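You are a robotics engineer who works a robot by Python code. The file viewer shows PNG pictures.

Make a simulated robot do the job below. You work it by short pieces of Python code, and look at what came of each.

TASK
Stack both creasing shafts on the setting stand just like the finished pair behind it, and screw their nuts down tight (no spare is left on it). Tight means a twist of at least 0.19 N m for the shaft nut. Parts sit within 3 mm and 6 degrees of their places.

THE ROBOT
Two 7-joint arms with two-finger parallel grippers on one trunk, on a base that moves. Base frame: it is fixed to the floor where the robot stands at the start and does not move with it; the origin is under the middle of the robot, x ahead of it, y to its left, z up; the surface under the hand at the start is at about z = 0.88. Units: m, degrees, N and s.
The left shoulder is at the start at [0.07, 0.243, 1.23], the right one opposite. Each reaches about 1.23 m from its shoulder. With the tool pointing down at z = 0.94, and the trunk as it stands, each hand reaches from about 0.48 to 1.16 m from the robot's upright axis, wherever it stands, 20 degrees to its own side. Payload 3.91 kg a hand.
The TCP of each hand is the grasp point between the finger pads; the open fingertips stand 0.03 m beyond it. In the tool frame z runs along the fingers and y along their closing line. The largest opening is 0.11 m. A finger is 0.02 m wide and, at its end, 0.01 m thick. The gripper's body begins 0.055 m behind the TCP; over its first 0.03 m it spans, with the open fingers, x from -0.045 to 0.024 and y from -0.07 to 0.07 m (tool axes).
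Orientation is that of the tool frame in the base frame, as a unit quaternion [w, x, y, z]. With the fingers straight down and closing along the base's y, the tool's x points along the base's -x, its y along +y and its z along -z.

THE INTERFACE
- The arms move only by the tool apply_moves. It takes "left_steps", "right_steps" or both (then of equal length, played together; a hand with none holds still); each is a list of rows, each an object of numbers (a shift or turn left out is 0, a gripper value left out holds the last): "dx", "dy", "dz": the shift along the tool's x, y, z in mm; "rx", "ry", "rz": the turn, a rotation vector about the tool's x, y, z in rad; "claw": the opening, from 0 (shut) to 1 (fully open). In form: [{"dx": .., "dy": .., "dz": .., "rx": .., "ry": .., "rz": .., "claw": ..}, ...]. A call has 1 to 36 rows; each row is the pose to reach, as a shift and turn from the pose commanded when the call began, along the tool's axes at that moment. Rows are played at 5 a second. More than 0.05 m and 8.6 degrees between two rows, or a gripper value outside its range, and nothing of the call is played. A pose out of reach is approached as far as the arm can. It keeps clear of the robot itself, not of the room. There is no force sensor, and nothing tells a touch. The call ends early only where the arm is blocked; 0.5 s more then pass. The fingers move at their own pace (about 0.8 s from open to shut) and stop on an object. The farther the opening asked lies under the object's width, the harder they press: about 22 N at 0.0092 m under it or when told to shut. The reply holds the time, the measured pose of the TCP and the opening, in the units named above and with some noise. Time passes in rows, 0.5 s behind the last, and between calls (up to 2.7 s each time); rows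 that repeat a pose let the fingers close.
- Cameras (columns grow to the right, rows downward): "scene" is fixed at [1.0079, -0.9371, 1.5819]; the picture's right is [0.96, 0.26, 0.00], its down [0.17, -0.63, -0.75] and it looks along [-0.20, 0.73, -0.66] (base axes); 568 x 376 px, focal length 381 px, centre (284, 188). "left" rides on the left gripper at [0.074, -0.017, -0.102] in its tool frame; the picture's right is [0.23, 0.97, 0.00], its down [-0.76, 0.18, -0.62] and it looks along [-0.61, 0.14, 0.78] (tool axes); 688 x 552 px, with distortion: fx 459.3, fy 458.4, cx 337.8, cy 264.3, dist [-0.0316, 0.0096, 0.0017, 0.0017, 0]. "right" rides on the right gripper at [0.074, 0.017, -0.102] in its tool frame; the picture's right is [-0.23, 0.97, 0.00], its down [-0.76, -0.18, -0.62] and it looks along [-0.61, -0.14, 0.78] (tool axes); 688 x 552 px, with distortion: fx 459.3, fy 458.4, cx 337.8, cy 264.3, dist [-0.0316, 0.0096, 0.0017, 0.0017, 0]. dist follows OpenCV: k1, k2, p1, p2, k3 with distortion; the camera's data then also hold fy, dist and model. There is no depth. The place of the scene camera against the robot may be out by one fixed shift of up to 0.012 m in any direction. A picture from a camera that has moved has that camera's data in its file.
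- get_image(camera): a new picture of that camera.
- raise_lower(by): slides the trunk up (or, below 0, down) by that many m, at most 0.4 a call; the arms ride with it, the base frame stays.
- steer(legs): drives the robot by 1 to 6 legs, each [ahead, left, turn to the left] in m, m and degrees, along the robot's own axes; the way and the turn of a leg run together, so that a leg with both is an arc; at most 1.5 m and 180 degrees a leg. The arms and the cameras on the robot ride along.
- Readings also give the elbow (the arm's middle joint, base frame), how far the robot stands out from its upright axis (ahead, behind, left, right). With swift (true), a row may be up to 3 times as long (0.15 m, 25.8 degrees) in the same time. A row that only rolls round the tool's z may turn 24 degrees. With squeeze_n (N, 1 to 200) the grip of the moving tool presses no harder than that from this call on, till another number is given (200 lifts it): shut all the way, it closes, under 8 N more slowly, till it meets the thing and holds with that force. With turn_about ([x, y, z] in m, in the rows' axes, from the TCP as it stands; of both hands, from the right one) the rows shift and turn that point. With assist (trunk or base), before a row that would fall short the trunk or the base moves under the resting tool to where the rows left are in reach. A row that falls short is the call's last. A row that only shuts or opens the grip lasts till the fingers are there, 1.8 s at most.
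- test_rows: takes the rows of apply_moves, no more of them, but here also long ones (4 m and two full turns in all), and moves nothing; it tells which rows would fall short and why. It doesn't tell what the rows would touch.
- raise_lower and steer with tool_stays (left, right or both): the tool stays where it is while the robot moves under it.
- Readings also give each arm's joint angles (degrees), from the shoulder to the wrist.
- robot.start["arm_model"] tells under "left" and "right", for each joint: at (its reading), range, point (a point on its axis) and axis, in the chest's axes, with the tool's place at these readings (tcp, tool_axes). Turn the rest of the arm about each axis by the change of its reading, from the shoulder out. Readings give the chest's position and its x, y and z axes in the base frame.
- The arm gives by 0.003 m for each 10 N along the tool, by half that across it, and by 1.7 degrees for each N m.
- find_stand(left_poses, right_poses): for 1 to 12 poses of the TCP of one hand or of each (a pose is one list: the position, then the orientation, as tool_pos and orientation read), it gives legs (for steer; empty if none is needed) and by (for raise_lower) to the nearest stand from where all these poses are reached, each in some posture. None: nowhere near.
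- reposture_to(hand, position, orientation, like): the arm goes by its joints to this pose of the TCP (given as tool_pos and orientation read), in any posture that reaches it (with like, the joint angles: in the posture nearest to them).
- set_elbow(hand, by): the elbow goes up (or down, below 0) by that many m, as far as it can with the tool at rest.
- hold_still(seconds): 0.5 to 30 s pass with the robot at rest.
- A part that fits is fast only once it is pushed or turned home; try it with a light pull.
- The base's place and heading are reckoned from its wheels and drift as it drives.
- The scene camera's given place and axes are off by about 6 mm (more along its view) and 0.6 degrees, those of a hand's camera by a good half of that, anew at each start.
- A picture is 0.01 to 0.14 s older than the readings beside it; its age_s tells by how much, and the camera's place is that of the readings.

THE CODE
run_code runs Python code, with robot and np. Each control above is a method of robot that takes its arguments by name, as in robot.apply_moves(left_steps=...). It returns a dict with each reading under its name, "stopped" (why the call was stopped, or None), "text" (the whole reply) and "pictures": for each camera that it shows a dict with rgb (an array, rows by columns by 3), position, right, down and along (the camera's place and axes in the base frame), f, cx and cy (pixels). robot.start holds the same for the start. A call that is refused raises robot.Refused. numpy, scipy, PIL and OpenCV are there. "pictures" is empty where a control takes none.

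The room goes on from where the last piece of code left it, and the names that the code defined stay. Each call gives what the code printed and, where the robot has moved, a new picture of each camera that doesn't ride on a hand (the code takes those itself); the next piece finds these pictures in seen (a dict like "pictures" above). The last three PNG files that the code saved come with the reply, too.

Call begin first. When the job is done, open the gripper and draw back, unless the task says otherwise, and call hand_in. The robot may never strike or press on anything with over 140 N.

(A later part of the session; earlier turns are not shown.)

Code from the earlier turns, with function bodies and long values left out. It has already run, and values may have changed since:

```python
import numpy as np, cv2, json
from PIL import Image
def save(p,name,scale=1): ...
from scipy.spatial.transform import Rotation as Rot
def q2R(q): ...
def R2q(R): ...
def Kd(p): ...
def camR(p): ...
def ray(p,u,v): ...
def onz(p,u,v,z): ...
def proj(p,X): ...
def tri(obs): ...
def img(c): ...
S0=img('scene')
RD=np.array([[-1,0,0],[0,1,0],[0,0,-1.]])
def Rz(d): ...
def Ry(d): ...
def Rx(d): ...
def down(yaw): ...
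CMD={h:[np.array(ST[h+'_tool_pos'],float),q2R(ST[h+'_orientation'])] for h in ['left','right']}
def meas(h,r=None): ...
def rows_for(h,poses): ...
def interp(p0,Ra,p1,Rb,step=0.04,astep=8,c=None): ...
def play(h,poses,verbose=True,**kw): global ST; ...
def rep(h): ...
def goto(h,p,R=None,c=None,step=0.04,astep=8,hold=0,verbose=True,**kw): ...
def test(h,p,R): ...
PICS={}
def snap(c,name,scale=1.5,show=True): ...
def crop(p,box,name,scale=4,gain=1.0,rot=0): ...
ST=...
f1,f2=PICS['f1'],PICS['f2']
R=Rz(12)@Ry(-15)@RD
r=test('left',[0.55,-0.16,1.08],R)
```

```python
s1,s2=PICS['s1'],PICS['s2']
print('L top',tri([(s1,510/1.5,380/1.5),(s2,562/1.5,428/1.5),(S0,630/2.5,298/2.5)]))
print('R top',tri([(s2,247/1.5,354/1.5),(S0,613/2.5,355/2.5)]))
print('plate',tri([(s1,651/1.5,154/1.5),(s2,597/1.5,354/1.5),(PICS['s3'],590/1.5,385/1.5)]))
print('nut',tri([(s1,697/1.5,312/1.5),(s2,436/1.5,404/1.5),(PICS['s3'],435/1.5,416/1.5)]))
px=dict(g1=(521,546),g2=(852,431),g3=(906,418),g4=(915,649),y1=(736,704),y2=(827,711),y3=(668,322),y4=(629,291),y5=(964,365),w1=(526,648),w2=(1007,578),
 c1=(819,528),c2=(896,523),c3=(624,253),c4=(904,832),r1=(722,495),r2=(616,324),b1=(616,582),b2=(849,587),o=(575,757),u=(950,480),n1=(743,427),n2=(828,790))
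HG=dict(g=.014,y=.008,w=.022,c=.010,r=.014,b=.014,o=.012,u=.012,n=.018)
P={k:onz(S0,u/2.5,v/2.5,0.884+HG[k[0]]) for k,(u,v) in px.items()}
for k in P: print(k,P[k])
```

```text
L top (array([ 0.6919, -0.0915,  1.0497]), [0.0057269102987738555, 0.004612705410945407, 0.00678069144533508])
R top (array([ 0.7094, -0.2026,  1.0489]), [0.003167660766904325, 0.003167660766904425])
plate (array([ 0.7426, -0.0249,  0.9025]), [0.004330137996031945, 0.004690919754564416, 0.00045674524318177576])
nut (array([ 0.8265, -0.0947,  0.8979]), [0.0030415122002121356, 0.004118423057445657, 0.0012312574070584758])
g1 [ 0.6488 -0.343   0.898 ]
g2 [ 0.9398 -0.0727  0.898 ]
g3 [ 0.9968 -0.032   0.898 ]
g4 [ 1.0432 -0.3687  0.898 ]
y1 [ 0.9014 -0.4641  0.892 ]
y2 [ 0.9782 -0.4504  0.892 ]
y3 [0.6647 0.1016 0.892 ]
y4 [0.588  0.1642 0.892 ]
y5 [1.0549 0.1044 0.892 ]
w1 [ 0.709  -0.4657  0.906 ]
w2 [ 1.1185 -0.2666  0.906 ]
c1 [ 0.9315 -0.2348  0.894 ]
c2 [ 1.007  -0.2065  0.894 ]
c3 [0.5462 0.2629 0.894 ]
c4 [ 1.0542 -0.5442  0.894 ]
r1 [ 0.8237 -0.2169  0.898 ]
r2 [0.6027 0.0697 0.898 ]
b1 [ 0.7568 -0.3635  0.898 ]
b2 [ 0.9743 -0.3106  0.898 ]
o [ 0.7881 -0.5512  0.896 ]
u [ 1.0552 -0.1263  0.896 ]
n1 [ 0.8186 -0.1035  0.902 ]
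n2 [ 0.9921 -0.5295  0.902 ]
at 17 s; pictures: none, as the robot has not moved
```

```python
SL=np.array([0.692,-0.0915,1.05]);SR=np.array([0.71,-0.2,1.05])
goto('left',[0.56,-0.16,1.14],down(12),verbose=False)
cal=[([0.70,-0.15,1.13],down(30)),([0.72,-0.19,1.11],down(0)),([0.74,-0.20,1.14],down(-45)),([0.70,-0.15,1.13],down(-90)),([0.72,-0.10,1.12],down(-135)),
([0.74,-0.14,1.14],down(-180)),([0.71,-0.18,1.14],down(-225)),([0.73,-0.12,1.17],Rz(-150)@Ry(12)@RD),([0.69,-0.09,1.11],down(-100)),([0.70,-0.12,1.16],Rz(-60)@Ry(15)@RD),([0.66,-0.10,1.14],Rz(-30)@Rx(15)@RD),([0.69,-0.09,1.11],down(0)),([0.70,-0.14,1.15],Rz(0)@Rx(-15)@RD)]
for i,(p,R) in enumerate(cal):
    goto('left',p,R,hold=3)
    snap('left','lc%d'%i,show=False)
def sheet(names,name,cols=3,box=(0,0,688,370),scale=0.75,src=None):
    ims=[Image.fromarray((src[n] if src else PICS[n]['rgb'])).crop(box) for n in names]
    w,h=int(ims[0].width*scale),int(ims[0].height*scale)
    rows=(len(ims)+cols-1)//cols
    S=Image.new('RGB',(w*cols,h*rows))
    for i,im in enumerate(ims): S.paste(im.resize((w,h),Image.LANCZOS),((i%cols)*w,(i//cols)*h))
    S.save(name)
sheet(['lc%d'%i for i in range(len(cal))],'sheet.png')
```

```text
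left t 20.1 pos [ 0.6959 -0.1512  1.132 ] err mm [-4.1 -1.2  2. ] rot err [-0.06  0.22 -0.2 ] gap 0.1102 q [97.6, 15.0, -88.1, 98.9, 97.5, -92.4, 113.9]
left t 21.8 pos [ 0.7179 -0.1888  1.1124] err mm [-2.1  1.2  2.4] rot err [ 0.23  0.23 -0.11] gap 0.1102 q [96.0, 10.7, -88.4, 93.0, 95.7, -92.3, 82.4]
left t 23.7 pos [ 0.7377 -0.1996  1.1411] err mm [-2.3  0.4  1.1] rot err [ 0.26  0.02 -0.18] gap 0.1102 q [96.3, 8.8, -85.6, 88.7, 95.6, -95.4, 35.1]
left t 25.9 pos [ 0.6972 -0.1478  1.1318] err mm [-2.8  2.2  1.8] rot err [ 0.08 -0.08 -0.  ] gap 0.1102 q [94.5, 15.0, -84.5, 98.9, 94.8, -95.7, -5.6]
left t 27.7 pos [ 0.7169 -0.0996  1.1202] err mm [-3.1  0.4  0.2] rot err [-0.19  0.17 -0.08] gap 0.1102 q [92.7, 19.7, -83.9, 100.3, 93.4, -96.0, -54.2]
left t 29.6 pos [ 0.7378 -0.1383  1.1427] err mm [-2.2  1.7  2.7] rot err [ 0.23  0.23 -0.11] gap 0.1102 q [93.4, 14.9, -82.7, 94.0, 93.6, -97.8, -100.5]
left t 31.5 pos [ 0.7089 -0.1794  1.1391] err mm [-1.1  0.6 -0.9] rot err [ 0.38 -0.28 -0.03] gap 0.1102 q [92.5, 11.2, -81.7, 94.7, 92.5, -98.6, -141.2]
left t 34.2 pos [ 0.7282 -0.1195  1.1718] err mm [-1.8  0.5  1.8] rot err [ 0.05 -0.23  0.08] gap 0.1102 q [97.4, 16.0, -84.3, 99.6, 86.5, -100.9, -67.3]
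left t 36.3 pos [ 0.6884 -0.0889  1.111 ] err mm [-1.6  1.1  1. ] rot err [ 0.31 -0.19  0.02] gap 0.1102 q [91.8, 21.3, -83.1, 104.9, 93.0, -96.8, -16.0]
left t 38.2 pos [ 0.6993 -0.1172  1.1615] err mm [-0.7  2.8  1.5] rot err [-0.04  0.03 -0.16] gap 0.1102 q [106.6, 13.1, -96.4, 93.9, 110.5, -100.4, 19.3]
left t 39.9 pos [ 0.6593 -0.0971  1.1428] err mm [-0.7  2.9  2.8] rot err [ 0.12  0.44 -0.12] gap 0.1102 q [111.6, 15.9, -101.2, 107.1, 100.3, -92.0, 58.0]
left t 41.9 pos [ 0.6898 -0.0903  1.1125] err mm [-0.2 -0.3  2.5] rot err [ 0.    0.34 -0.23] gap 0.1102 q [106.7, 20.8, -100.2, 104.7, 103.8, -82.0, 81.4]
left t 42.9 pos [ 0.6993 -0.1385  1.1523] err mm [-0.7  1.5  2.3] rot err [-0.06 -0.1   0.13] gap 0.1102 q [104.1, 21.1, -93.8, 102.7, 104.9, -73.4, 80.7]
at 43 s; pictures: scene, sheet.png
```

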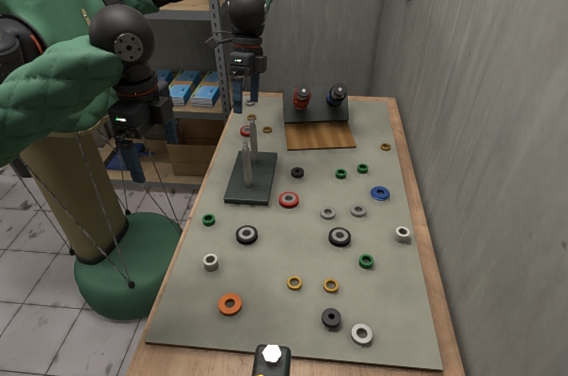

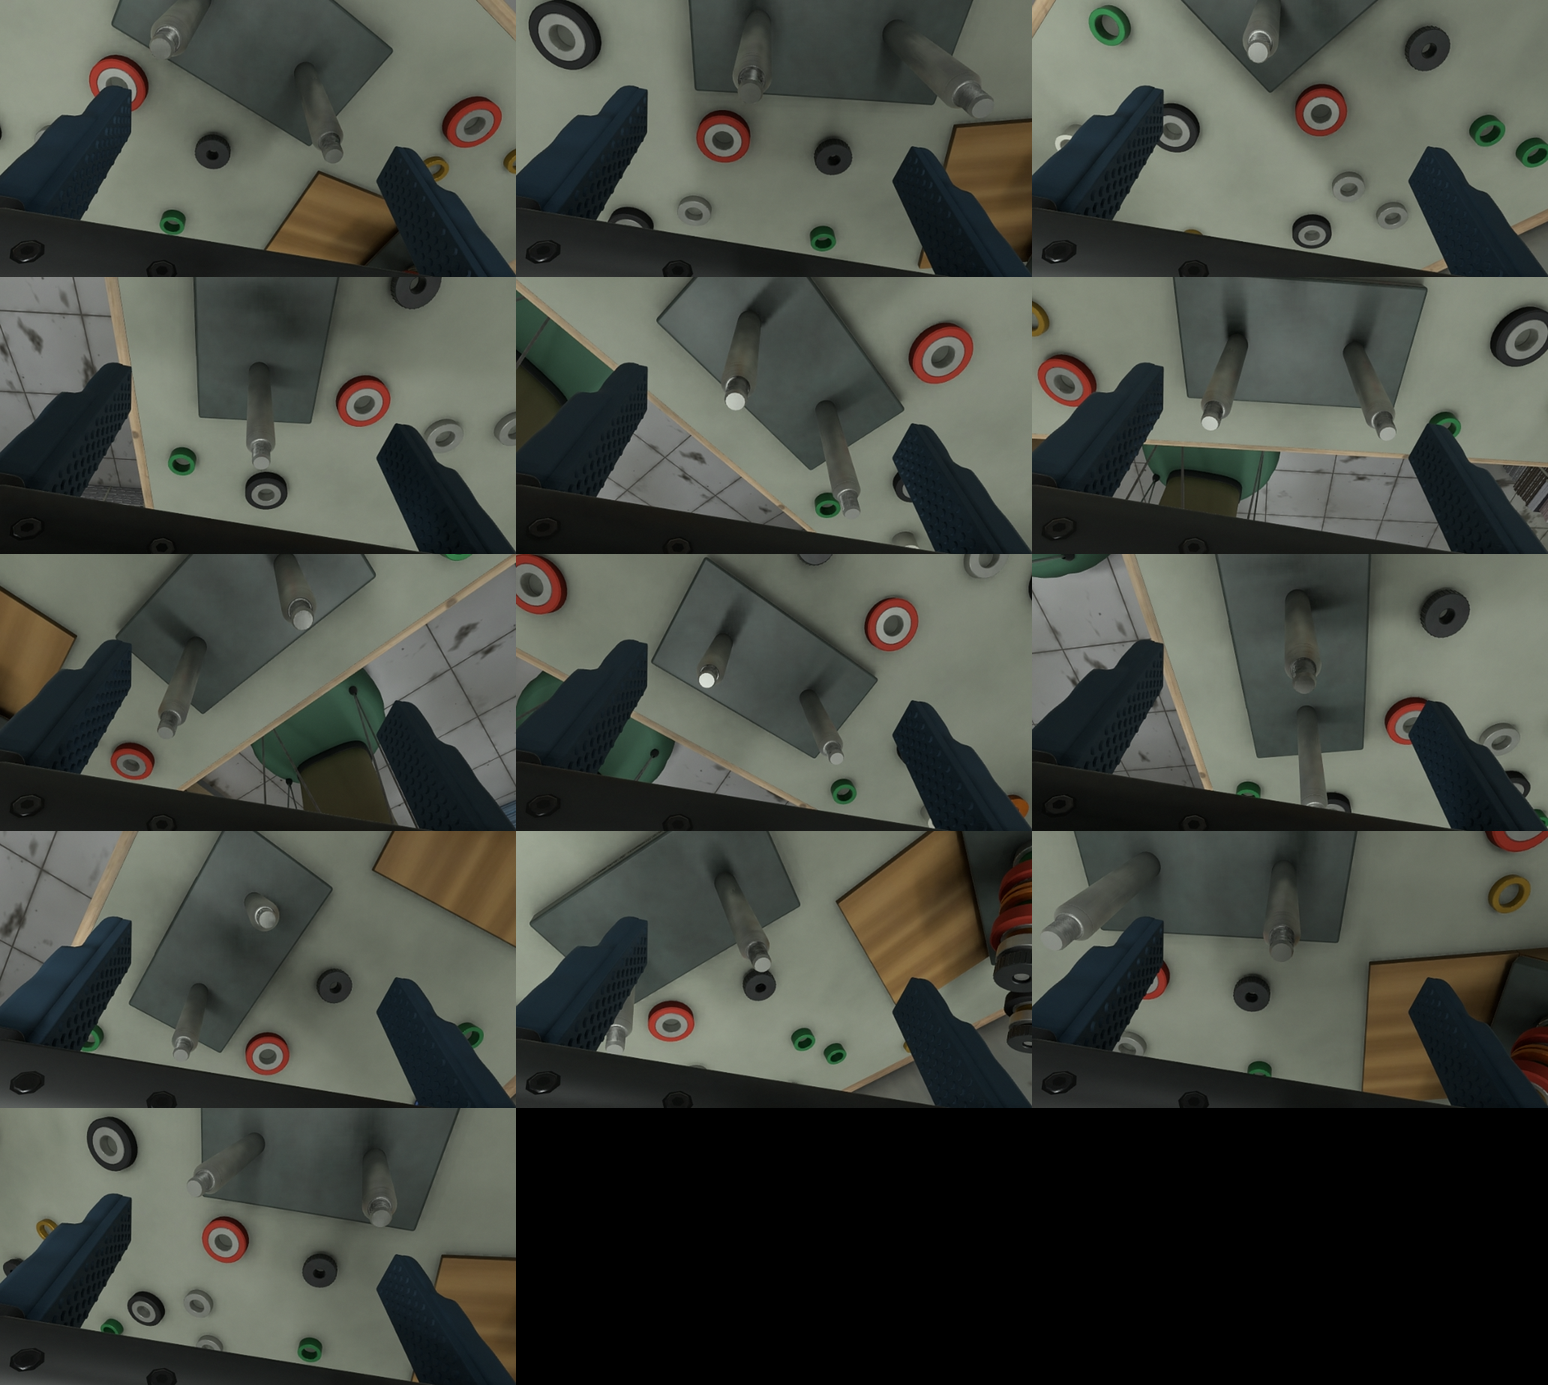

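```python
from scipy.optimize import least_squares
raw={0:dict(SR=(160,48),SL=(333,155),n1=(213,153),r2=(474,123),g2=(173,223)),
1:dict(SR=(751,90),SL=(982,105),r1=(722,140),n1=(833,159),b1=(562,36),c1=(694,212),g2=(822,240)),
2:dict(SR=(1258,52),r1=(1321,112),n1=(1429,49),g1=(1109,26),c1=(1349,188),b2=(1311,233)),
3:dict(SR=(261,461),r1=(364,404),g1=(182,463),b1=(266,494)),
4:dict(SL=(735,401),SR=(852,511),r1=(942,355)),
5:dict(SL=(1210,423),SR=(1387,433),r2=(1066,382),b1=(1525,339)),
6:dict(SL=(166,730),SR=(303,620),r2=(132,764)),
7:dict(SL=(707,680),SR=(836,759),r1=(893,625),g1=(844,793)),
8:dict(SL=(1304,682),n1=(1445,614)),
9:dict(SL=(266,917),SR=(180,1053),r1=(267,1056),n1=(335,987)),
10:dict(SL=(762,964),r1=(671,1024),n1=(760,987),g2=(803,1040)),
11:dict(SR=(1052,940),SL=(1282,950),n1=(1252,994)),
12:dict(SR=(195,1188),SL=(381,1218),r1=(224,1242),n1=(319,1273),b1=(110,1145),c1=(198,1304),b2=(146,1311),g2=(310,1351))}
obs=[]
for i,d in raw.items():
    for k,(u,v) in d.items(): obs.append(('lc%d'%i,k,(u-(i%3)*516)/0.75-.5,(v-(i//3)*277)/0.75-.5))
CAL={'left':np.zeros(6),'right':np.zeros(6),'scene':np.zeros(6)}
def corr(p,c=None):
    if c is None: c=CAL[p['cam']]
    q=dict(p); R=camR(p); q['position']=np.array(p['position'])+R@c[:3]
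    R2=R@Rot.from_rotvec(c[3:6]).as_matrix(); q['right'],q['down'],q['along']=R2.T
    return q
P['SL']=SL.copy();P['SR']=SR.copy()
def BA(obs,cam):
    keys=sorted({o[1] for o in obs})
    def f(x):
        cp={n:corr(PICS[n],x[:6]) for n in {o[0] for o in obs}}
        return np.concatenate([proj(cp[n],x[6+3*keys.index(k):9+3*keys.index(k)])[0]-(u,v) for n,k,u,v in obs])
    x0=np.concatenate([CAL[cam]]+[P[k] for k in keys])
    s=least_squares(f,x0,loss='soft_l1',x_scale=0.001)
    r=f(s.x).reshape(-1,2); print('rms',np.sqrt((r**2).mean()),'cal mm',s.x[:3]*1000,'deg',np.degrees(s.x[3:6]))
    for o,e in zip(obs,r):
        if np.abs(e).max()>1.5: print(o[:2],e)
    return s.x[:6],{k:s.x[6+3*i:9+3*i] for i,k in enumerate(keys)}
c,pts=BA(obs,'left'); print(pts)
```

```text
rms 1.407279533622126 cal mm [-4.1313  3.031   5.085 ] deg [-0.0646 -0.2539  0.0647]
('lc0', 'SR') [3.2116 0.8233]
('lc0', 'SL') [1.9608 0.3932]
('lc1', 'SR') [-1.7122  3.3965]
('lc1', 'SL') [-1.7517  2.3386]
('lc2', 'SR') [ 0.71 -6.34]
('lc2', 'n1') [-1.7233 -0.7868]
('lc2', 'c1') [-0.8336 -1.6407]
('lc3', 'SR') [-0.2027  3.1143]
('lc3', 'b1') [-0.921   1.5415]
('lc4', 'SR') [-0.9602  5.5908]
('lc5', 'SL') [-1.5481 -3.8088]
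('lc5', 'SR') [-1.459  -2.1427]
('lc5', 'b1') [-1.8558 -0.9036]
('lc6', 'SR') [ 0.7825 -4.1601]
('lc11', 'SR') [ 0.2221 -3.1107]
('lc11', 'SL') [-1.1884 -1.509 ]
('lc12', 'SL') [ 0.3336 -1.8485]
{'SL': array([ 0.692 , -0.0956,  1.0578]), 'SR': array([ 0.7094, -0.2034,  1.0589]), 'b1': array([ 0.7563, -0.3629,  0.903 ]), 'b2': array([ 0.988 , -0.3196,  0.8876]), 'c1': array([ 0.9343, -0.2369,  0.8971]), 'g1': array([ 0.6468, -0.3444,  0.8918]), 'g2': array([ 0.9436, -0.0721,  0.898 ]), 'n1': array([ 0.8231, -0.1008,  0.9021]), 'r1': array([ 0.8274, -0.2175,  0.8987]), 'r2': array([0.6075, 0.0789, 0.8994])}
at 43 s; pictures: none, as the robot has not moved
```

```python
Ts=[];Rs=[]
for i in range(13):
    p=PICS['lc%d'%i]; pm,Rm=p['meas']
    Ts.append(Rm.T@(p['position']-pm)); Rs.append(Rm.T@camR(p))
print(np.array(Ts)*1000)
MOUNT={'left':(np.mean(Ts,0),Rot.from_matrix(Rs).mean().as_matrix())}
print(MOUNT)
def withpose(p,pos,R):
    t,Rc=MOUNT[p['cam']]; q=dict(p); q['position']=pos+R@t; q['right'],q['down'],q['along']=(R@Rc).T; return q
for a,b in [(0,0),(1,0),(0,1),(.5,.5)]:
    for i in range(13):
        p=PICS['lc%d'%i]
        Rm=camR(p)@MOUNT['left'][1].T; pm=p['position']-Rm@MOUNT['left'][0]
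        pc,Rc=p['cmd']
        PICS['lk%d'%i]=withpose(p,pc+a*(pm-pc),Rc@Rot.from_rotvec(b*Rot.from_matrix(Rc.T@Rm).as_rotvec()).as_matrix())
    print('----',a,b)
    c,pts=BA([(n.replace('lc','lk'),k,u,v) for n,k,u,v in obs],'left'); print(pts['SL'],pts['SR'],pts['r1'])
```

```text
[[  74.7034  -16.5737 -101.129 ]
 [  75.0704  -16.047  -100.5652]
 [  73.482   -16.6841 -103.0012]
 [  74.6444  -17.4556 -102.0193]
 [  74.7556  -17.6054 -102.5402]
 [  73.461   -16.953  -101.528 ]
 [  71.9219  -17.0622 -102.2518]
 [  73.674   -18.7327 -100.0913]
 [  74.9198  -18.829  -101.7052]
 [  73.9615  -16.859  -101.8301]
 [  74.9642  -19.2134 -101.2655]
 [  76.0432  -16.4031 -101.1454]
 [  75.1036  -17.4641 -100.9593]]
{'left': (array([ 0.0744, -0.0174, -0.1015]), array([[ 0.2275, -0.7609, -0.6078],
       [ 0.9738,  0.1775,  0.1422],
       [-0.0003, -0.6242,  0.7813]]))}
---- 0 0
rms 1.8858434349549789 cal mm [-4.0816  1.1017  4.9368] deg [-0.3431 -0.3201  0.1973]
('lk0', 'SR') [ 2.0424 -9.7691]
('lk0', 'SL') [ 2.9019 -6.6567]
('lk0', 'n1') [ 0.4154 -3.089 ]
('lk0', 'g2') [-0.8506 -2.8743]
('lk1', 'SR') [0.2336 2.8392]
('lk1', 'SL') [-0.0403  2.2907]
('lk1', 'r1') [ 0.7396 -1.5498]
('lk1', 'n1') [ 1.9062 -0.3671]
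('lk2', 'r1') [-1.3496  1.7841]
('lk2', 'n1') [-1.8033  0.6364]
('lk2', 'c1') [-1.9221  0.2794]
('lk4', 'SL') [-0.5819  1.7423]
('lk4', 'SR') [-2.0166  4.4647]
('lk4', 'r1') [-0.6569  3.1333]
('lk5', 'r2') [-0.9999  3.5712]
('lk6', 'SR') [-0.6002 -4.4229]
('lk7', 'SR') [ 1.0281 -1.7641]
('lk7', 'r1') [ 1.6493 -1.307 ]
('lk9', 'SL') [5.973  1.8077]
('lk9', 'SR') [4.9318 0.8673]
('lk9', 'r1') [ 2.3447 -0.2264]
('lk11', 'SL') [-2.8581  0.4095]
('lk11', 'n1') [-1.9063  1.7993]
('lk12', 'SR') [1.0806 1.6698]
('lk12', 'c1') [0.3847 2.0113]
[ 0.6944 -0.0969  1.0539] [ 0.712  -0.2056  1.0546] [ 0.8297 -0.2197  0.8976]
---- 1 0
rms 1.4747078530579194 cal mm [-3.697   2.938   3.9908] deg [-0.094  -0.4489  0.2848]
('lk0', 'SR') [3.5815 0.3638]
('lk0', 'SL') [2.0432 0.024 ]
('lk1', 'SR') [-2.1502  3.5109]
('lk1', 'SL') [-2.0005  2.3191]
('lk2', 'SR') [-0.1014 -5.5234]
('lk2', 'n1') [-1.5168 -0.7005]
('lk2', 'g1') [-0.0292 -3.069 ]
('lk3', 'SR') [-0.3102  3.572 ]
('lk4', 'SR') [-1.0381  6.6515]
('lk4', 'r1') [0.0106 2.2981]
('lk5', 'SL') [-1.6618 -2.5202]
('lk5', 'SR') [-1.8441 -0.6603]
('lk5', 'b1') [-2.215 -0.559]
('lk6', 'SR') [-0.0177 -3.2971]
('lk7', 'SR') [2.3105 0.231 ]
('lk7', 'r1') [ 2.5192 -1.3636]
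('lk7', 'g1') [ 2.1766 -0.2393]
('lk8', 'n1') [2.1784 0.243 ]
('lk10', 'SL') [ 0.9689 -1.6571]
('lk11', 'SR') [ 0.6741 -2.5062]
('lk11', 'SL') [-0.7746 -1.5133]
('lk12', 'SL') [ 0.2422 -1.8713]
('lk12', 'c1') [0.6446 2.0697]
[ 0.692  -0.0954  1.0576] [ 0.7092 -0.2038  1.0592] [ 0.8273 -0.2182  0.8997]
---- 0 1
rms 1.7435046961124177 cal mm [-4.2457  0.9804  5.929 ] deg [-0.3579 -0.2206  0.029 ]
('lk0', 'SR') [ 1.4843 -8.436 ]
('lk0', 'SL') [ 2.8569 -6.4818]
('lk0', 'n1') [-0.0181 -2.3489]
('lk0', 'g2') [-0.6408 -2.0625]
('lk1', 'SR') [0.6265 3.546 ]
('lk1', 'SL') [0.0271 2.0202]
('lk2', 'r1') [-1.1608  1.7271]
('lk2', 'n1') [-1.7498  0.7958]
('lk4', 'SR') [-1.6382  3.9684]
('lk5', 'SL') [-1.1457 -1.6515]
('lk6', 'SR') [ 0.1949 -4.5938]
('lk6', 'r2') [ 0.1406 -1.8529]
('lk9', 'SL') [5.7449 1.821 ]
('lk9', 'SR') [5.5334 1.4805]
('lk9', 'r1') [ 3.0563 -0.4745]
('lk9', 'n1') [ 2.187  -1.0148]
('lk11', 'SL') [-3.2478  0.4925]
('lk11', 'n1') [-1.3518  2.2632]
('lk12', 'SR') [1.1097 1.5432]
[ 0.6944 -0.097   1.0539] [ 0.7122 -0.2051  1.0547] [ 0.83   -0.2193  0.8962]
---- 0.5 0.5
rms 1.3318568037794787 cal mm [-4.1239  1.8333  4.7216] deg [-0.2471 -0.2767  0.111 ]
('lk0', 'SR') [ 2.6993 -3.1847]
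('lk0', 'SL') [ 2.5312 -2.6142]
('lk1', 'SR') [-0.4525  4.4737]
('lk1', 'SL') [-0.9008  2.9964]
('lk2', 'SR') [ 0.0551 -2.2999]
('lk2', 'n1') [-1.6469  0.0713]
('lk3', 'SR') [-0.3028  2.6464]
('lk4', 'SR') [-1.5131  5.7041]
('lk4', 'r1') [-0.3118  1.6637]
('lk5', 'SL') [-1.7771 -1.9242]
('lk5', 'SR') [-1.5074 -0.3209]
('lk6', 'SR') [-0.1288 -3.2799]
('lk9', 'SL') [3.5415 1.0035]
('lk9', 'SR') [2.6872 1.2566]
('lk9', 'r1') [ 1.5612 -0.5812]
('lk11', 'SL') [-1.5353 -0.022 ]
('lk11', 'n1') [-0.9205  1.693 ]
('lk12', 'SR') [0.5978 1.5698]
('lk12', 'c1') [0.5368 1.7989]
[ 0.6932 -0.0961  1.0558] [ 0.7107 -0.2044  1.0573] [ 0.8287 -0.2186  0.898 ]
at 43 s; pictures: none, as the robot has not moved
```

```python
def gray(p): return cv2.cvtColor(p['rgb'],cv2.COLOR_RGB2GRAY).astype(np.float32)
def shift(a,b,box):
    x0,y0,x1,y1=box
    A=gray(a)[y0:y1,x0:x1];B=gray(b)[y0:y1,x0:x1]
    W=np.eye(2,3,dtype=np.float32)
    cc,W=cv2.findTransformECC(A,B,W,cv2.MOTION_TRANSLATION,(3,100,1e-6),None,3)
    return W[:,2]
ref=PICS['lc12']
def chk(tag):
    p=img('left'); 
    Rm=camR(p)@MOUNT['left'][1].T; pm=p['position']-Rm@MOUNT['left'][0]
    print(tag,'read-cmd',np.round((meas('left')[0]-CMD['left'][0])*1000,1),'cam-cmd',np.round((pm-CMD['left'][0])*1000,1),'rot',np.round(np.degrees(Rot.from_matrix(Rm@CMD['left'][1].T).as_rotvec()),2),'shift near',shift(ref,p,(470,110,545,170)),'far',shift(ref,p,(260,140,345,215)),ST['chest position'])
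chk('now');chk('now')
for i in range(2):
    ST=robot.hold_still(seconds=1); chk('hold')
p0=CMD['left'][0].copy()
for i in range(2):
    goto('left',p0,verbose=False); chk('zero')
for d in [(0.01,0,0),(-0.01,0,0),(0,0.01,0),(0,-0.01,0),(0,0,0.02),(0,0,0.02)]:
    goto('left',p0+d,verbose=False);goto('left',p0,verbose=False,hold=3); chk(str(d))
    ST=robot.hold_still(seconds=1); chk('hold')
```

```text
now read-cmd [-0.7  1.5  2.3] cam-cmd [-1.6  1.3  1.6] rot [ 0.08 -0.01 -0.01] shift near [-0.0108 -0.0058] far [-0.0045 -0.0044] [0.0113, -0.0029, 1.2243]
now read-cmd [-0.7  1.5  2.3] cam-cmd [-1.6  1.3  1.6] rot [ 0.08 -0.01 -0.01] shift near [-0.0098 -0.0075] far [-0.0105 -0.0025] [0.0113, -0.0029, 1.2243]
hold read-cmd [-0.5  1.7  2.1] cam-cmd [-1.5  1.6  1.4] rot [ 0.1 -0.   0. ] shift near [-0.3958 -0.1185] far [-0.3674 -0.0979] [0.0114, -0.0029, 1.2243]
hold read-cmd [-0.5  1.7  2.1] cam-cmd [-1.5  1.6  1.4] rot [ 0.1 -0.   0. ] shift near [-0.3469 -0.1131] far [-0.361  -0.0598] [0.0114, -0.0029, 1.2243]
zero read-cmd [-0.5  1.7  2.1] cam-cmd [-1.5  1.6  1.4] rot [ 0.09 -0.   -0.  ] shift near [-0.3586 -0.1012] far [-0.3483 -0.092 ] [0.0114, -0.0029, 1.2243]
zero read-cmd [-0.5  1.7  2.1] cam-cmd [-1.5  1.6  1.4] rot [ 0.09 -0.   -0.  ] shift near [-0.3511 -0.1189] far [-0.3547 -0.09  ] [0.0114, -0.0029, 1.2243]
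(0.01, 0, 0) read-cmd [-0.3 -0.7  0.5] cam-cmd [-0.9  0.2  1.1] rot [ 0.14 -0.12 -0.06] shift near [2.2592 1.7616] far [0.7345 1.0456] [0.0115, -0.003, 1.2243]
hold read-cmd [-0.5 -0.5  0.6] cam-cmd [-1.   0.4  1.3] rot [ 0.14 -0.12 -0.06] shift near [1.8757 1.8291] far [0.6432 1.0718] [0.0114, -0.0029, 1.2243]
(-0.01, 0, 0) read-cmd [-1.8  0.9  3. ] cam-cmd [-2.7  1.3  3.1] rot [ 0.09 -0.06  0.04] shift near [-1.8287  0.4045] far [-0.6163  0.3364] [0.0119, -0.0038, 1.2243]
hold read-cmd [-1.6  1.   2.9] cam-cmd [-2.6  1.4  3. ] rot [ 0.1  -0.06  0.05] shift near [-1.799   0.3405] far [-0.7398  0.2109] [0.012, -0.0038, 1.2243]
(0, 0.01, 0) read-cmd [-3.   2.   1.7] cam-cmd [-3.2  1.1  2.9] rot [ 0.07 -0.07  0.06] shift near [-1.6405  1.7368] far [-0.49    0.9645] [0.0119, -0.0036, 1.2243]
hold read-cmd [-2.9  1.5  1.5] cam-cmd [-2.5 -0.2  2.7] rot [0.07 0.09 0.01] shift near [-0.6495  1.9721] far [-0.182   1.1746] [0.012, -0.0038, 1.2243]
(0, -0.01, 0) read-cmd [-1.8  1.4  2. ] cam-cmd [-1.5  2.   1.9] rot [0.06 0.02 0.1 ] shift near [-1.0438  0.6881] far [-0.2187  0.3978] [0.0116, -0.0053, 1.2248]
hold read-cmd [-1.9  1.6  2.1] cam-cmd [-1.4  2.2  1.9] rot [0.05 0.01 0.1 ] shift near [-1.7073  0.5198] far [-0.3902  0.2551] [0.0116, -0.0051, 1.2248]
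(0, 0, 0.02) read-cmd [-1.6  1.5  0.9] cam-cmd [-3.2  1.4  0.8] rot [ 0.13 -0.06  0.06] shift near [-2.0206  3.594 ] far [-1.1718  2.0975] [0.0114, -0.0051, 1.2253]
hold read-cmd [-1.4  1.5  0.9] cam-cmd [-3.1  1.4  0.8] rot [ 0.14 -0.04  0.05] shift near [-1.762   3.3856] far [-1.1233  2.0586] [0.0116, -0.0051, 1.2253]
(0, 0, 0.02) read-cmd [-1.8  0.4  0. ] cam-cmd [-3.3 -0.8 -0.4] rot [ 0.1  -0.05 -0.01] shift near [1.2418 4.779 ] far [-0.0123  2.7502] [0.0109, -0.0045, 1.2242]
hold read-cmd [-1.7  0.3 -0.1] cam-cmd [-3.3 -0.9 -0.5] rot [ 0.11 -0.04 -0.01] shift near [1.4302 4.5936] far [-0.0641  2.7311] [0.0111, -0.0045, 1.2242]
at 61 s; pictures: scene
```

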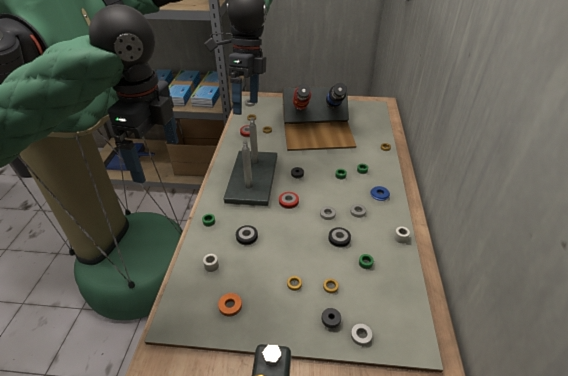

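```python
goto('left',[0.66,-0.13,1.12],Rz(10)@Ry(-20)@RD,verbose=False)
goto('left',[0.635,-0.105,1.085],Rz(0)@Ry(-35)@RD,hold=3)
snap('left','t1')
uv=proj(corr(PICS['t1'],c),[0.693,-0.096,1.04])[0].astype(int);print(uv)
crop(PICS['t1'],(uv[0]-60,uv[1]-70,uv[0]+60,uv[1]+70),'z1.png',8,1.3,180)
```

```text
left t 64.6 pos [ 0.6323 -0.1052  1.0853] err mm [-2.7 -0.2  0.3] rot err [ 0.44 -0.02  0.5 ] gap 0.1102 q [114.9, 16.3, -110.6, 123.2, 68.1, -76.7, 111.6]
[351 188]
at 65 s; pictures: scene, t1.png, z1.png
```

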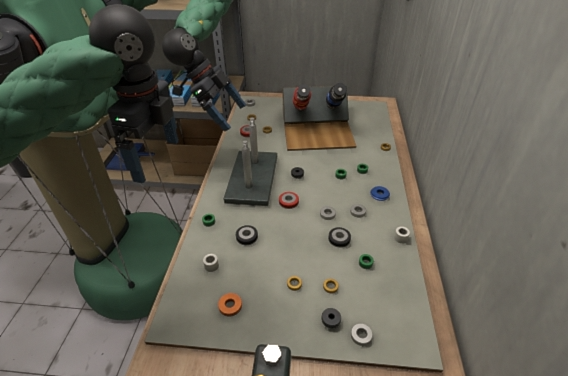

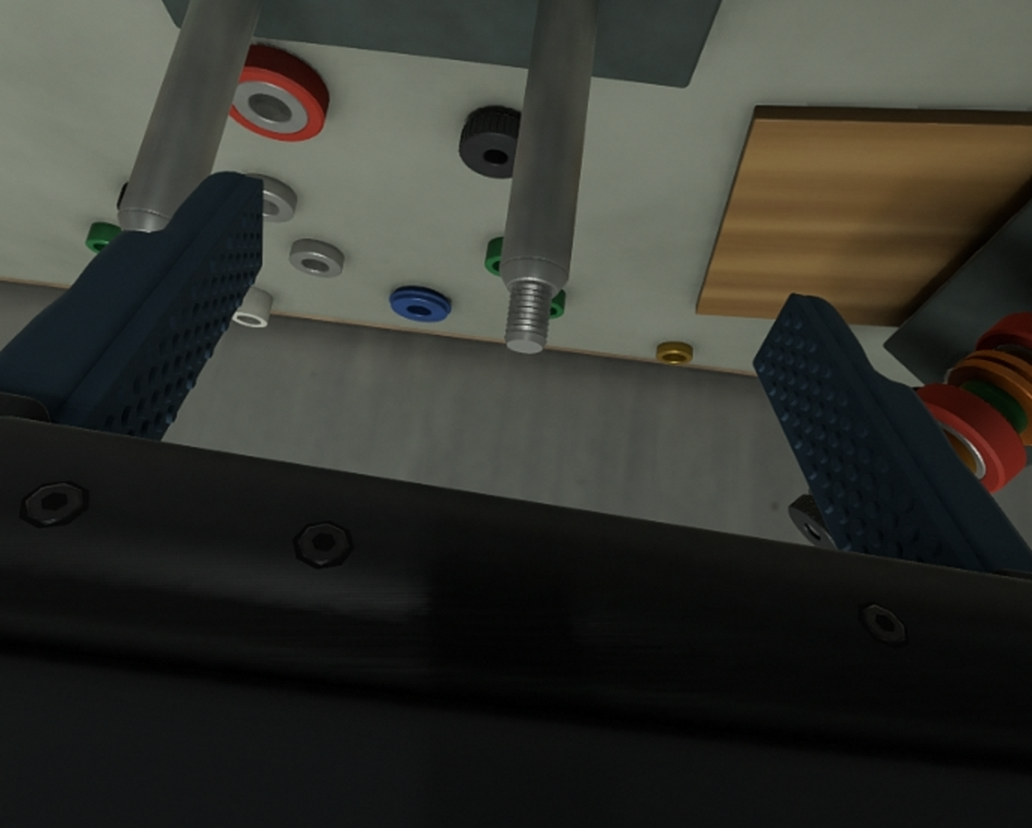

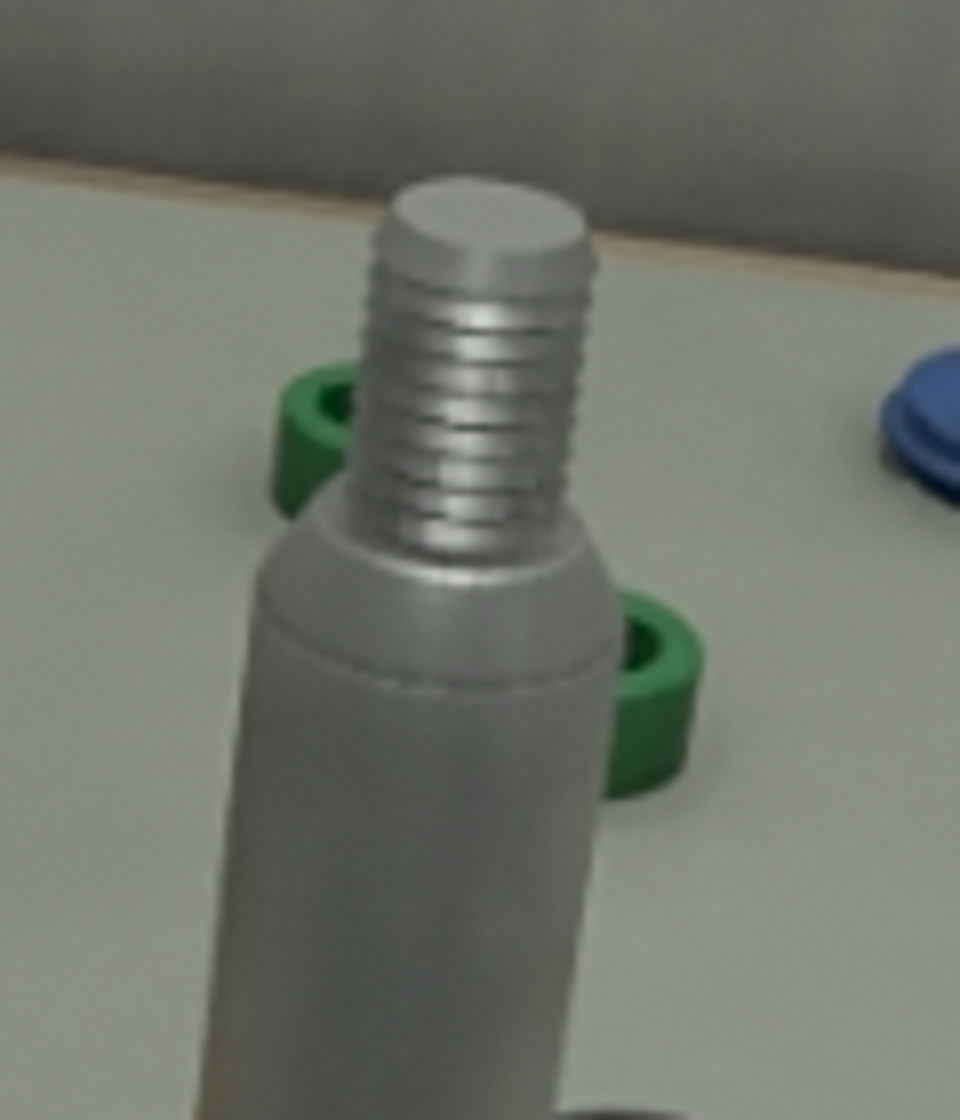

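```python
CAL['left']=c.copy()
def reach(h,p,R):
    ps=interp(CMD[h][0],CMD[h][1],p,R,0.08,15)
    r=robot.test_rows(**{h+'_steps':rows_for(h,ps)})
    ok='every row is in reach' in r['text']
    if not ok: print(r['text'])
    return ok
def go(h,p,R=None,**kw):
    if R is None: R=CMD[h][1]
    if not reach(h,p,R): raise Exception('not in reach')
    return goto(h,p,R,**kw)
go('left',[0.60,-0.08,1.13],down(0),verbose=False)
go('left',[0.56,0.12,1.12],down(0),verbose=False)
go('left',[0.55,0.13,1.01],down(0),hold=2); snap('left','v0',show=False)
go('left',[0.52,0.20,1.01],down(-20),hold=2); snap('left','v1',show=False)
go('left',[0.56,0.12,1.14],down(0),verbose=False)
go('left',[0.90,-0.08,1.14],down(0),verbose=False)
go('left',[0.93,-0.08,1.01],down(0),hold=2); snap('left','v2',show=False)
go('left',[0.91,-0.20,1.01],down(-20),hold=2); snap('left','v3',show=False)
go('left',[0.99,-0.02,1.03],down(30),hold=2); snap('left','v4',show=False)
sheet(['v%d'%i for i in range(5)],'sheet.png',cols=2,scale=1.1)
```

```text
left t 70.1 pos [0.5496 0.1308 1.0127] err mm [-0.4  0.8  2.7] rot err [-0.    0.   -0.11] gap 0.1102 q [106.5, 46.5, -110.9, 133.1, 91.9, -75.9, 84.3]
left t 71.4 pos [0.5179 0.1996 1.0106] err mm [-2.1 -0.4  0.6] rot err [ 0.   -0.    0.08] gap 0.1102 q [107.9, 56.6, -112.9, 138.2, 90.3, -77.4, 59.7]
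left t 77.4 pos [ 0.9313 -0.0758  1.0123] err mm [1.3 4.2 2.3] rot err [ 0.   -0.    0.23] gap 0.1102 q [99.0, 10.7, -107.5, 67.9, 104.1, -78.4, 54.7]
left t 78.9 pos [ 0.9071 -0.1979  1.0122] err mm [-2.9  2.1  2.2] rot err [ 0.15  0.21 -0.04] gap 0.1102 q [96.5, 0.6, -103.9, 61.1, 102.2, -81.0, 38.7]
left t 80.9 pos [ 0.9875 -0.0188  1.0314] err mm [-2.5  1.2  1.4] rot err [ 0.03 -0.11  0.13] gap 0.1102 q [99.0, 11.3, -108.3, 59.5, 105.8, -80.0, 75.6]
at 81 s; pictures: scene, sheet.png
```

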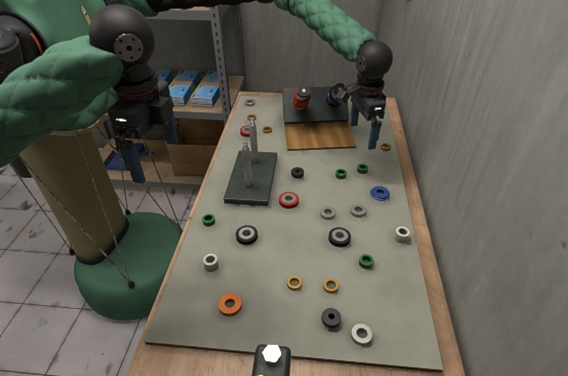

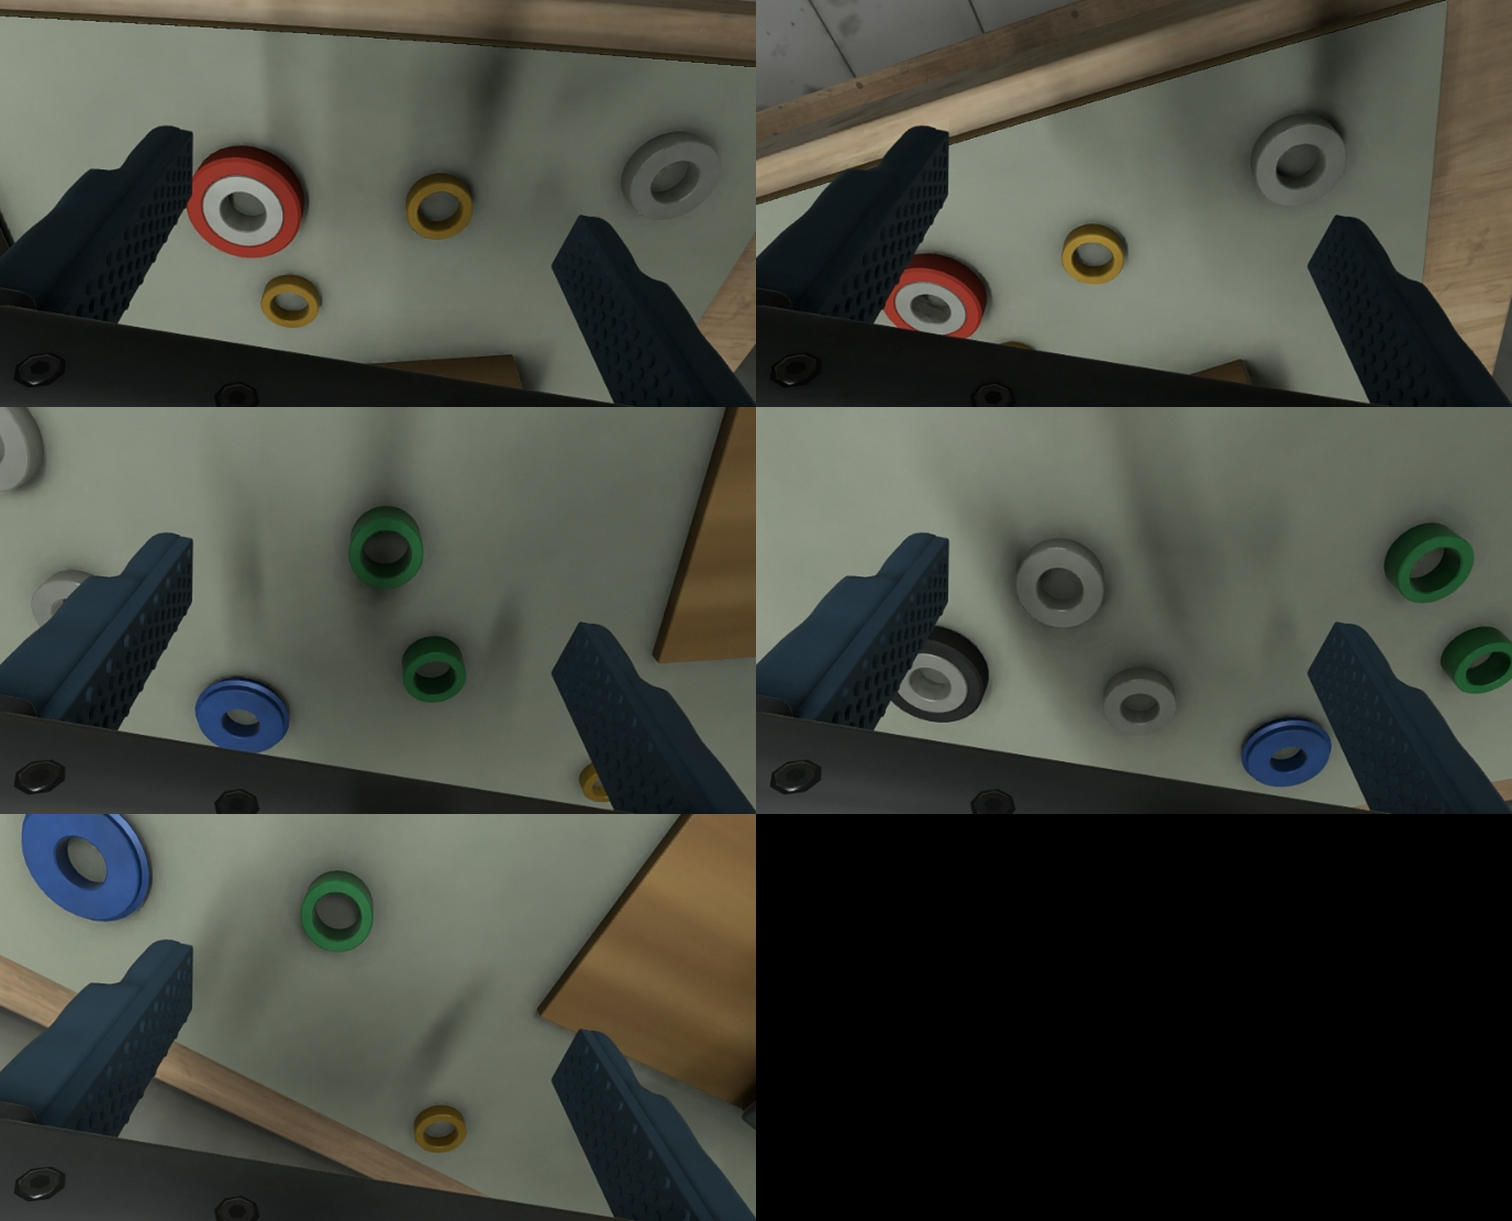

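```python
from scipy.ndimage import map_coordinates, gaussian_filter
from scipy.sparse import lil_matrix
FX,FY,CX,CY=459.3,458.4,337.8,264.3; DI=np.array([-0.0316,0.0096,0.0017,0.0017,0])
def pj(cam,X):
    o,R=cam; Xc=(X-o)@R; x=Xc[...,0]/Xc[...,2];y=Xc[...,1]/Xc[...,2]; r2=x*x+y*y
    k=1+DI[0]*r2+DI[1]*r2*r2
    return np.stack([FX*(x*k+2*DI[2]*x*y+DI[3]*(r2+2*x*x))+CX,FY*(y*k+DI[2]*(r2+2*y*y)+2*DI[3]*x*y)+CY],-1)
def rv2R(v): return cv2.Rodrigues(np.asarray(v,float))[0]
def campose(p,cal=None,d=None):
    if cal is None: cal=CAL[p['cam']]
    if '_R' not in p: p['_R']=camR(p)
    R=p['_R']; o=np.array(p['position'])+R@cal[:3]; R=R@rv2R(cal[3:6])
    if d is not None: o=o+d[:3]; R=rv2R(d[3:6])@R
    return o,R
# nominal mounts
def nominal(sg):
    t=np.array([0.074,-0.017*sg,-0.102]); a=np.array([-0.6078,0.1422*sg,0.7813]); a/=np.linalg.norm(a)
    r=np.array([0.2275*sg,0.9738,0]); r-=a*(a@r); r/=np.linalg.norm(r); return t,np.array([r,np.cross(a,r),a]).T
MOUNT={'left':nominal(1),'right':nominal(-1)}
def camtool(h,cal=None):
    if cal is None: cal=CAL[h]
    t,R=MOUNT[h]; return t+R@cal[:3],R@rv2R(cal[3:6])
def toolpose(cam,h):
    t,Rc=camtool(h); R=cam[1]@Rc.T; return cam[0]-R@t,R
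def gmask(p):
    h=p['cam']; m=np.zeros((552,688),np.uint8); g=p['gap']/2
    body=[(0,272),(688,378),(688,552),(0,552)] if h=='left' else [(0,410),(688,312),(688,552),(0,552)]
    cv2.fillPoly(m,[np.array(body,np.int32)],1)
    for s in (-1,1):
        for (z0,z1,th,w) in [(-0.05,0.005,0.021,0.0115),(0,0.031,0.011,0.011)]:
            X=np.array([[x,s*y,z] for x in(-w,w) for y in(g,g+th) for z in(z0,z1)])
            cv2.fillConvexPoly(m,cv2.convexHull(pj(camtool(h),X).astype(np.int32)),1)
    return cv2.dilate(m,np.ones((5,5),np.uint8))
def prep(p):
    if '_g' not in p:
        p['_g']=gaussian_filter(p['rgb'].astype(np.float32),(0.6,0.6,0)); p['_m']=gmask(p)
def edgesearch(p,uv,n,w,minG=2.0):
    prep(p); s=np.arange(-w-1,w+1.01,0.25)
    pts=uv[:,None,:]+s[None,:,None]*n[:,None,:]
    col=np.stack([map_coordinates(p['_g'][...,c],[pts[...,1],pts[...,0]],order=1,mode='nearest') for c in range(3)],-1)
    g=np.linalg.norm(col[:,4:]-col[:,:-4],axis=-1); ss=s[2:-2]
    gw=g*np.exp(-0.5*(ss/(w*1.0))**2)
    i=gw[:,2:-2].argmax(1)+2; k=np.arange(len(i))
    for _ in range(3):
        i=np.clip(i+(g[k,i+1]>g[k,i])*1-(g[k,i-1]>g[k,i])*1,2,len(ss)-3)
    a,b,c=g[k,i-2],g[k,i],g[k,i+2]; den=a-2*b+c
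    off=ss[i]+np.where(den<-1e-6,0.25*(a-c)/np.minimum(den,-1e-6),0).clip(-.5,.5)
    e=uv+off[:,None]*n
    ok=(b>minG)&(i>2)&(i<len(ss)-3)&(e[:,0]>3)&(e[:,0]<684)&(e[:,1]>3)&(e[:,1]<548)
    ok&=p['_m'][e[:,1].clip(0,551).astype(int),e[:,0].clip(0,687).astype(int)]==0
    return e,ok,b
# objects: name -> x,y,ztop ; type dims: name of scalar params
DIM=dict(zt=0.884,Rg=.015,hg=.014,Ry=.015,hy=.008,Rw=.015,hw=.022,Rc=.019,hc=.010,Rr=.026,hr=.015,Rb=.026,hb=.015,Ro=.0235,ho=.010,Ru=.0235,hu=.010,Rn=.019,hn=.019,hn2=.012,rb=.0103,rn=.006,hub=.0175,
 Rs=.010,Rt=.0053,ztop=1.057,zpl=0.900,zcone=1.033)
def prims(k,xy,D,o):
    """list of (tag, 3D pts, 3D tangents) for object k seen from o"""
    out=[]; a0=np.arctan2(xy[1]-o[1],xy[0]-o[0])
    def arc(tag,r,z,c,half,n):
        a=a0+c+np.radians(np.linspace(-half,half,n)); ca,sa=np.cos(a),np.sin(a)
        out.append((tag,np.stack([xy[0]+r*ca,xy[1]+r*sa,np.full(n,z)],1),np.stack([-sa,ca,0*a],1)))
    def sil(tag,r,z0,z1,n):
        d=np.hypot(xy[0]-o[0],xy[1]-o[1]); b=np.arccos(min(0.99,r/d))
        for s in(-1,1):
            a=a0+np.pi+s*b
            out.append((tag,np.stack([np.full(n,xy[0]+r*np.cos(a)),np.full(n,xy[1]+r*np.sin(a)),np.linspace(z0,z1,n)],1),np.tile([0,0,1.],(n,1))))
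    t=k[0]
    if t=='S':
        arc('top',D['Rt'],D['ztop'],0,170,18); sil('sil',D['Rs'],D['zpl']+0.01,D['zcone']-0.004,20); arc('foot',D['Rs'],D['zpl'],np.pi,60,7)
    else:
        z0=D.get('z0_'+k,D['zt']); zt=z0+D.get('h'+k,D['h'+t]); R=D.get('R'+k,D['R'+t])
        arc('to',R,zt,0,70 if t not in 'uo' else 50,15)
        if t=='n': arc('bo',R,zt-D['hn2'],np.pi,60,11)
        elif t!='u': arc('bo',R,z0,np.pi,60,11)
        arc('ti',D['rn'] if t=='n' else D['rb'],zt,0,170,18)
        if t in 'rb': arc('hub',D['hub'],zt,0,172,24)
    return out
def allpts(k,xy,D,o):
    pr=prims(k,xy,D,o); return np.concatenate([a[1] for a in pr]),np.concatenate([a[2] for a in pr])
def occluded(X,o,k,XY):
    bad=np.zeros(len(X),bool)
    for s in('SL','SR'):
        if s==k or s not in XY: continue
        d=X-o; c=np.array(XY[s][:2])-o[:2]; t=(d[:,:2]@c)/(d[:,:2]**2).sum(1)
        for tt in (t,((1.06-o[2])/d[:,2])):
            q=o+d*tt[:,None]
            bad|=(np.linalg.norm(q[:,:2]-XY[s][:2],axis=1)<0.0135)&(q[:,2]<1.0605)&(tt>0)&(tt<1)
    return bad
def extract(p,cam,k,XY,D,w):
    X,T=allpts(k,XY[k],D,cam[0])
    if ((X-cam[0])@cam[1][:,2]).min()<0.03: return None
    uv=pj(cam,X); t=pj(cam,X+T*1e-4)-uv; t/=np.linalg.norm(t,axis=1)[:,None]; n=np.stack([t[:,1],-t[:,0]],1)
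    if not((uv[:,0]>0)&(uv[:,0]<688)&(uv[:,1]>0)&(uv[:,1]<420)).any(): return None
    e,ok,g=edgesearch(p,uv,n,w); ok&=~occluded(X,cam[0],k,XY)
    ok&=np.abs((X-cam[0])@cam[1][:,:2]).max(1)<1.0*((X-cam[0])@cam[1][:,2])
    if ok.sum()<12: return None
    return dict(k=k,idx=np.where(ok)[0],e=e[ok],n=n[ok],g=g[ok])
def resid(cam,E,xy,D):
    X,_=allpts(E['k'],xy,D,cam[0]); return ((pj(cam,X[E['idx']])-E['e'])*E['n']).sum(1)*np.minimum(1,E['g']/12)
def overlay(p,cam,keys,XY,D,name=None,scale=2,Es=None,box=(0,0,688,400),gain=1.3):
    a=(255*(p['rgb']/255.)**(1/gain)).astype(np.uint8)
    im=cv2.resize(a,None,fx=scale,fy=scale,interpolation=cv2.INTER_CUBIC)
    for k in keys:
        X,_=allpts(k,XY[k],D,cam[0])
        if ((X-cam[0])@cam[1][:,2]).min()<0.03: continue
        for u,v in pj(cam,X):
            if abs(u)<2000 and abs(v)<2000: cv2.circle(im,(int(round((u+.5)*scale-.5)),int(round((v+.5)*scale-.5))),1,(255,0,255),-1)
    for E in Es or []:
        for u,v in E['e']: cv2.circle(im,(int(round((u+.5)*scale-.5)),int(round((v+.5)*scale-.5))),1,(0,255,255),-1)
    im=im[int(box[1]*scale):int(box[3]*scale),int(box[0]*scale):int(box[2]*scale)]
    if name: Image.fromarray(im).save(name)
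    return im
# point BA with pose priors, more points
rawv={0:dict(r2=(243,210),y4=(439,207),y3=(290,303),c3=(675,180)),1:dict(y4=(1094,258),c3=(1301,165),r2=(931,309)),2:dict(g2=(385,554),g3=(434,678),u=(240,722)),3:dict(c1=(1059,589),c2=(1139,707),u=(1288,758),g2=(1434,569),g3=(1487,668),b2=(930,682)),4:dict(u=(80,860),g3=(336,916),y5=(441,1134))}
obs2=list(obs)
for i,d in rawv.items():
    for k,(u,v) in d.items(): obs2.append(('v%d'%i,k,(u-(i%2)*756)/1.1-.5,(v-(i//2)*407)/1.1-.5))
obs2+=[('s1','SL',510/1.5-.5,380/1.5-.5),('s1','n1',697/1.5-.5,312/1.5-.5),('s1','r1',601/1.5-.5,439/1.5-.5),('s1','c1',708/1.5-.5,499/1.5-.5),('s1','g3',999/1.5-.5,340/1.5-.5),
 ('s2','SL',562/1.5-.5,428/1.5-.5),('s2','SR',247/1.5-.5,354/1.5-.5),('s2','n1',436/1.5-.5,404/1.5-.5),('s2','r2',902/1.5-.5,247/1.5-.5),
 ('t1','SL',525/1.5-.5,346/1.5-.5),('t1','n1',494/1.5-.5,157/1.5-.5),('t1','r1',269/1.5-.5,109/1.5-.5),('t1','c2',316/1.5-.5,263/1.5-.5),('t1','u',420/1.5-.5,310/1.5-.5),('t1','y5',674/1.5-.5,357/1.5-.5)]
DP={}
def BA2(obs,h,fixed=()):
    keys=sorted({o[1] for o in obs}); ims=sorted({o[0] for o in obs}); nk=len(keys)
    def f(x):
        d=x[6+3*nk:].reshape(-1,6); X=x[6:6+3*nk].reshape(-1,3)
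        cp={n:campose(PICS[n],x[:6],d[i]) for i,n in enumerate(ims)}
        r=[(pj(cp[n],X[keys.index(k)])-(u,v))/0.8 for n,k,u,v in obs]
        pri=[(X[keys.index(k)]-P[k])/(0.0003 if k in fixed else 0.02) for k in keys]
        return np.concatenate(r+[(d/np.array([.001]*3+[.002]*3)).ravel(),x[:3]/0.005,x[3:6]/0.006]+pri)
    x0=np.concatenate([CAL[h]]+[P[k] for k in keys]+[np.zeros(6*len(ims))])
    s=least_squares(f,x0,loss='soft_l1',x_scale=0.001,f_scale=2)
    r=s.fun[:2*len(obs)].reshape(-1,2)*.8; print('rms',np.sqrt((r**2).mean()),'cal mm',s.x[:3]*1000,'deg',np.degrees(s.x[3:6]))
    for o,e in zip(obs,r):
        if np.abs(e).max()>1.5: print(o[:2],e)
    CAL[h]=s.x[:6].copy()
    for i,k in enumerate(keys): P[k]=s.x[6+3*i:9+3*i].copy(); print(k,P[k])
    for i,n in enumerate(ims): DP[n]=s.x[6+3*nk+6*i:12+3*nk+6*i].copy()
BA2(obs2,'left')
```

```text
rms 0.5187137209571724 cal mm [-4.079   1.1074  3.006 ] deg [-0.6799 -0.2678  0.1043]
('lc6', 'SL') [0.1082 1.6407]
('lc11', 'n1') [-0.5584  1.6793]
SL [ 0.6919 -0.0952  1.0589]
SR [ 0.7094 -0.2035  1.0596]
b1 [ 0.7562 -0.3601  0.9091]
b2 [ 0.9763 -0.3129  0.9049]
c1 [ 0.935  -0.2367  0.9012]
c2 [ 1.0096 -0.2084  0.9013]
c3 [0.5527 0.2703 0.899 ]
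g1 [ 0.648  -0.3373  0.9067]
g2 [ 0.9439 -0.0714  0.9042]
g3 [ 1.0019 -0.0315  0.9064]
n1 [ 0.8212 -0.1011  0.9096]
r1 [ 0.8251 -0.2163  0.9075]
r2 [0.6093 0.0771 0.9069]
u [ 1.0578 -0.126   0.9035]
y3 [0.6704 0.1053 0.897 ]
y4 [0.5933 0.1686 0.8968]
y5 [1.0601 0.1022 0.9023]
at 81 s; pictures: none, as the robot has not moved
```

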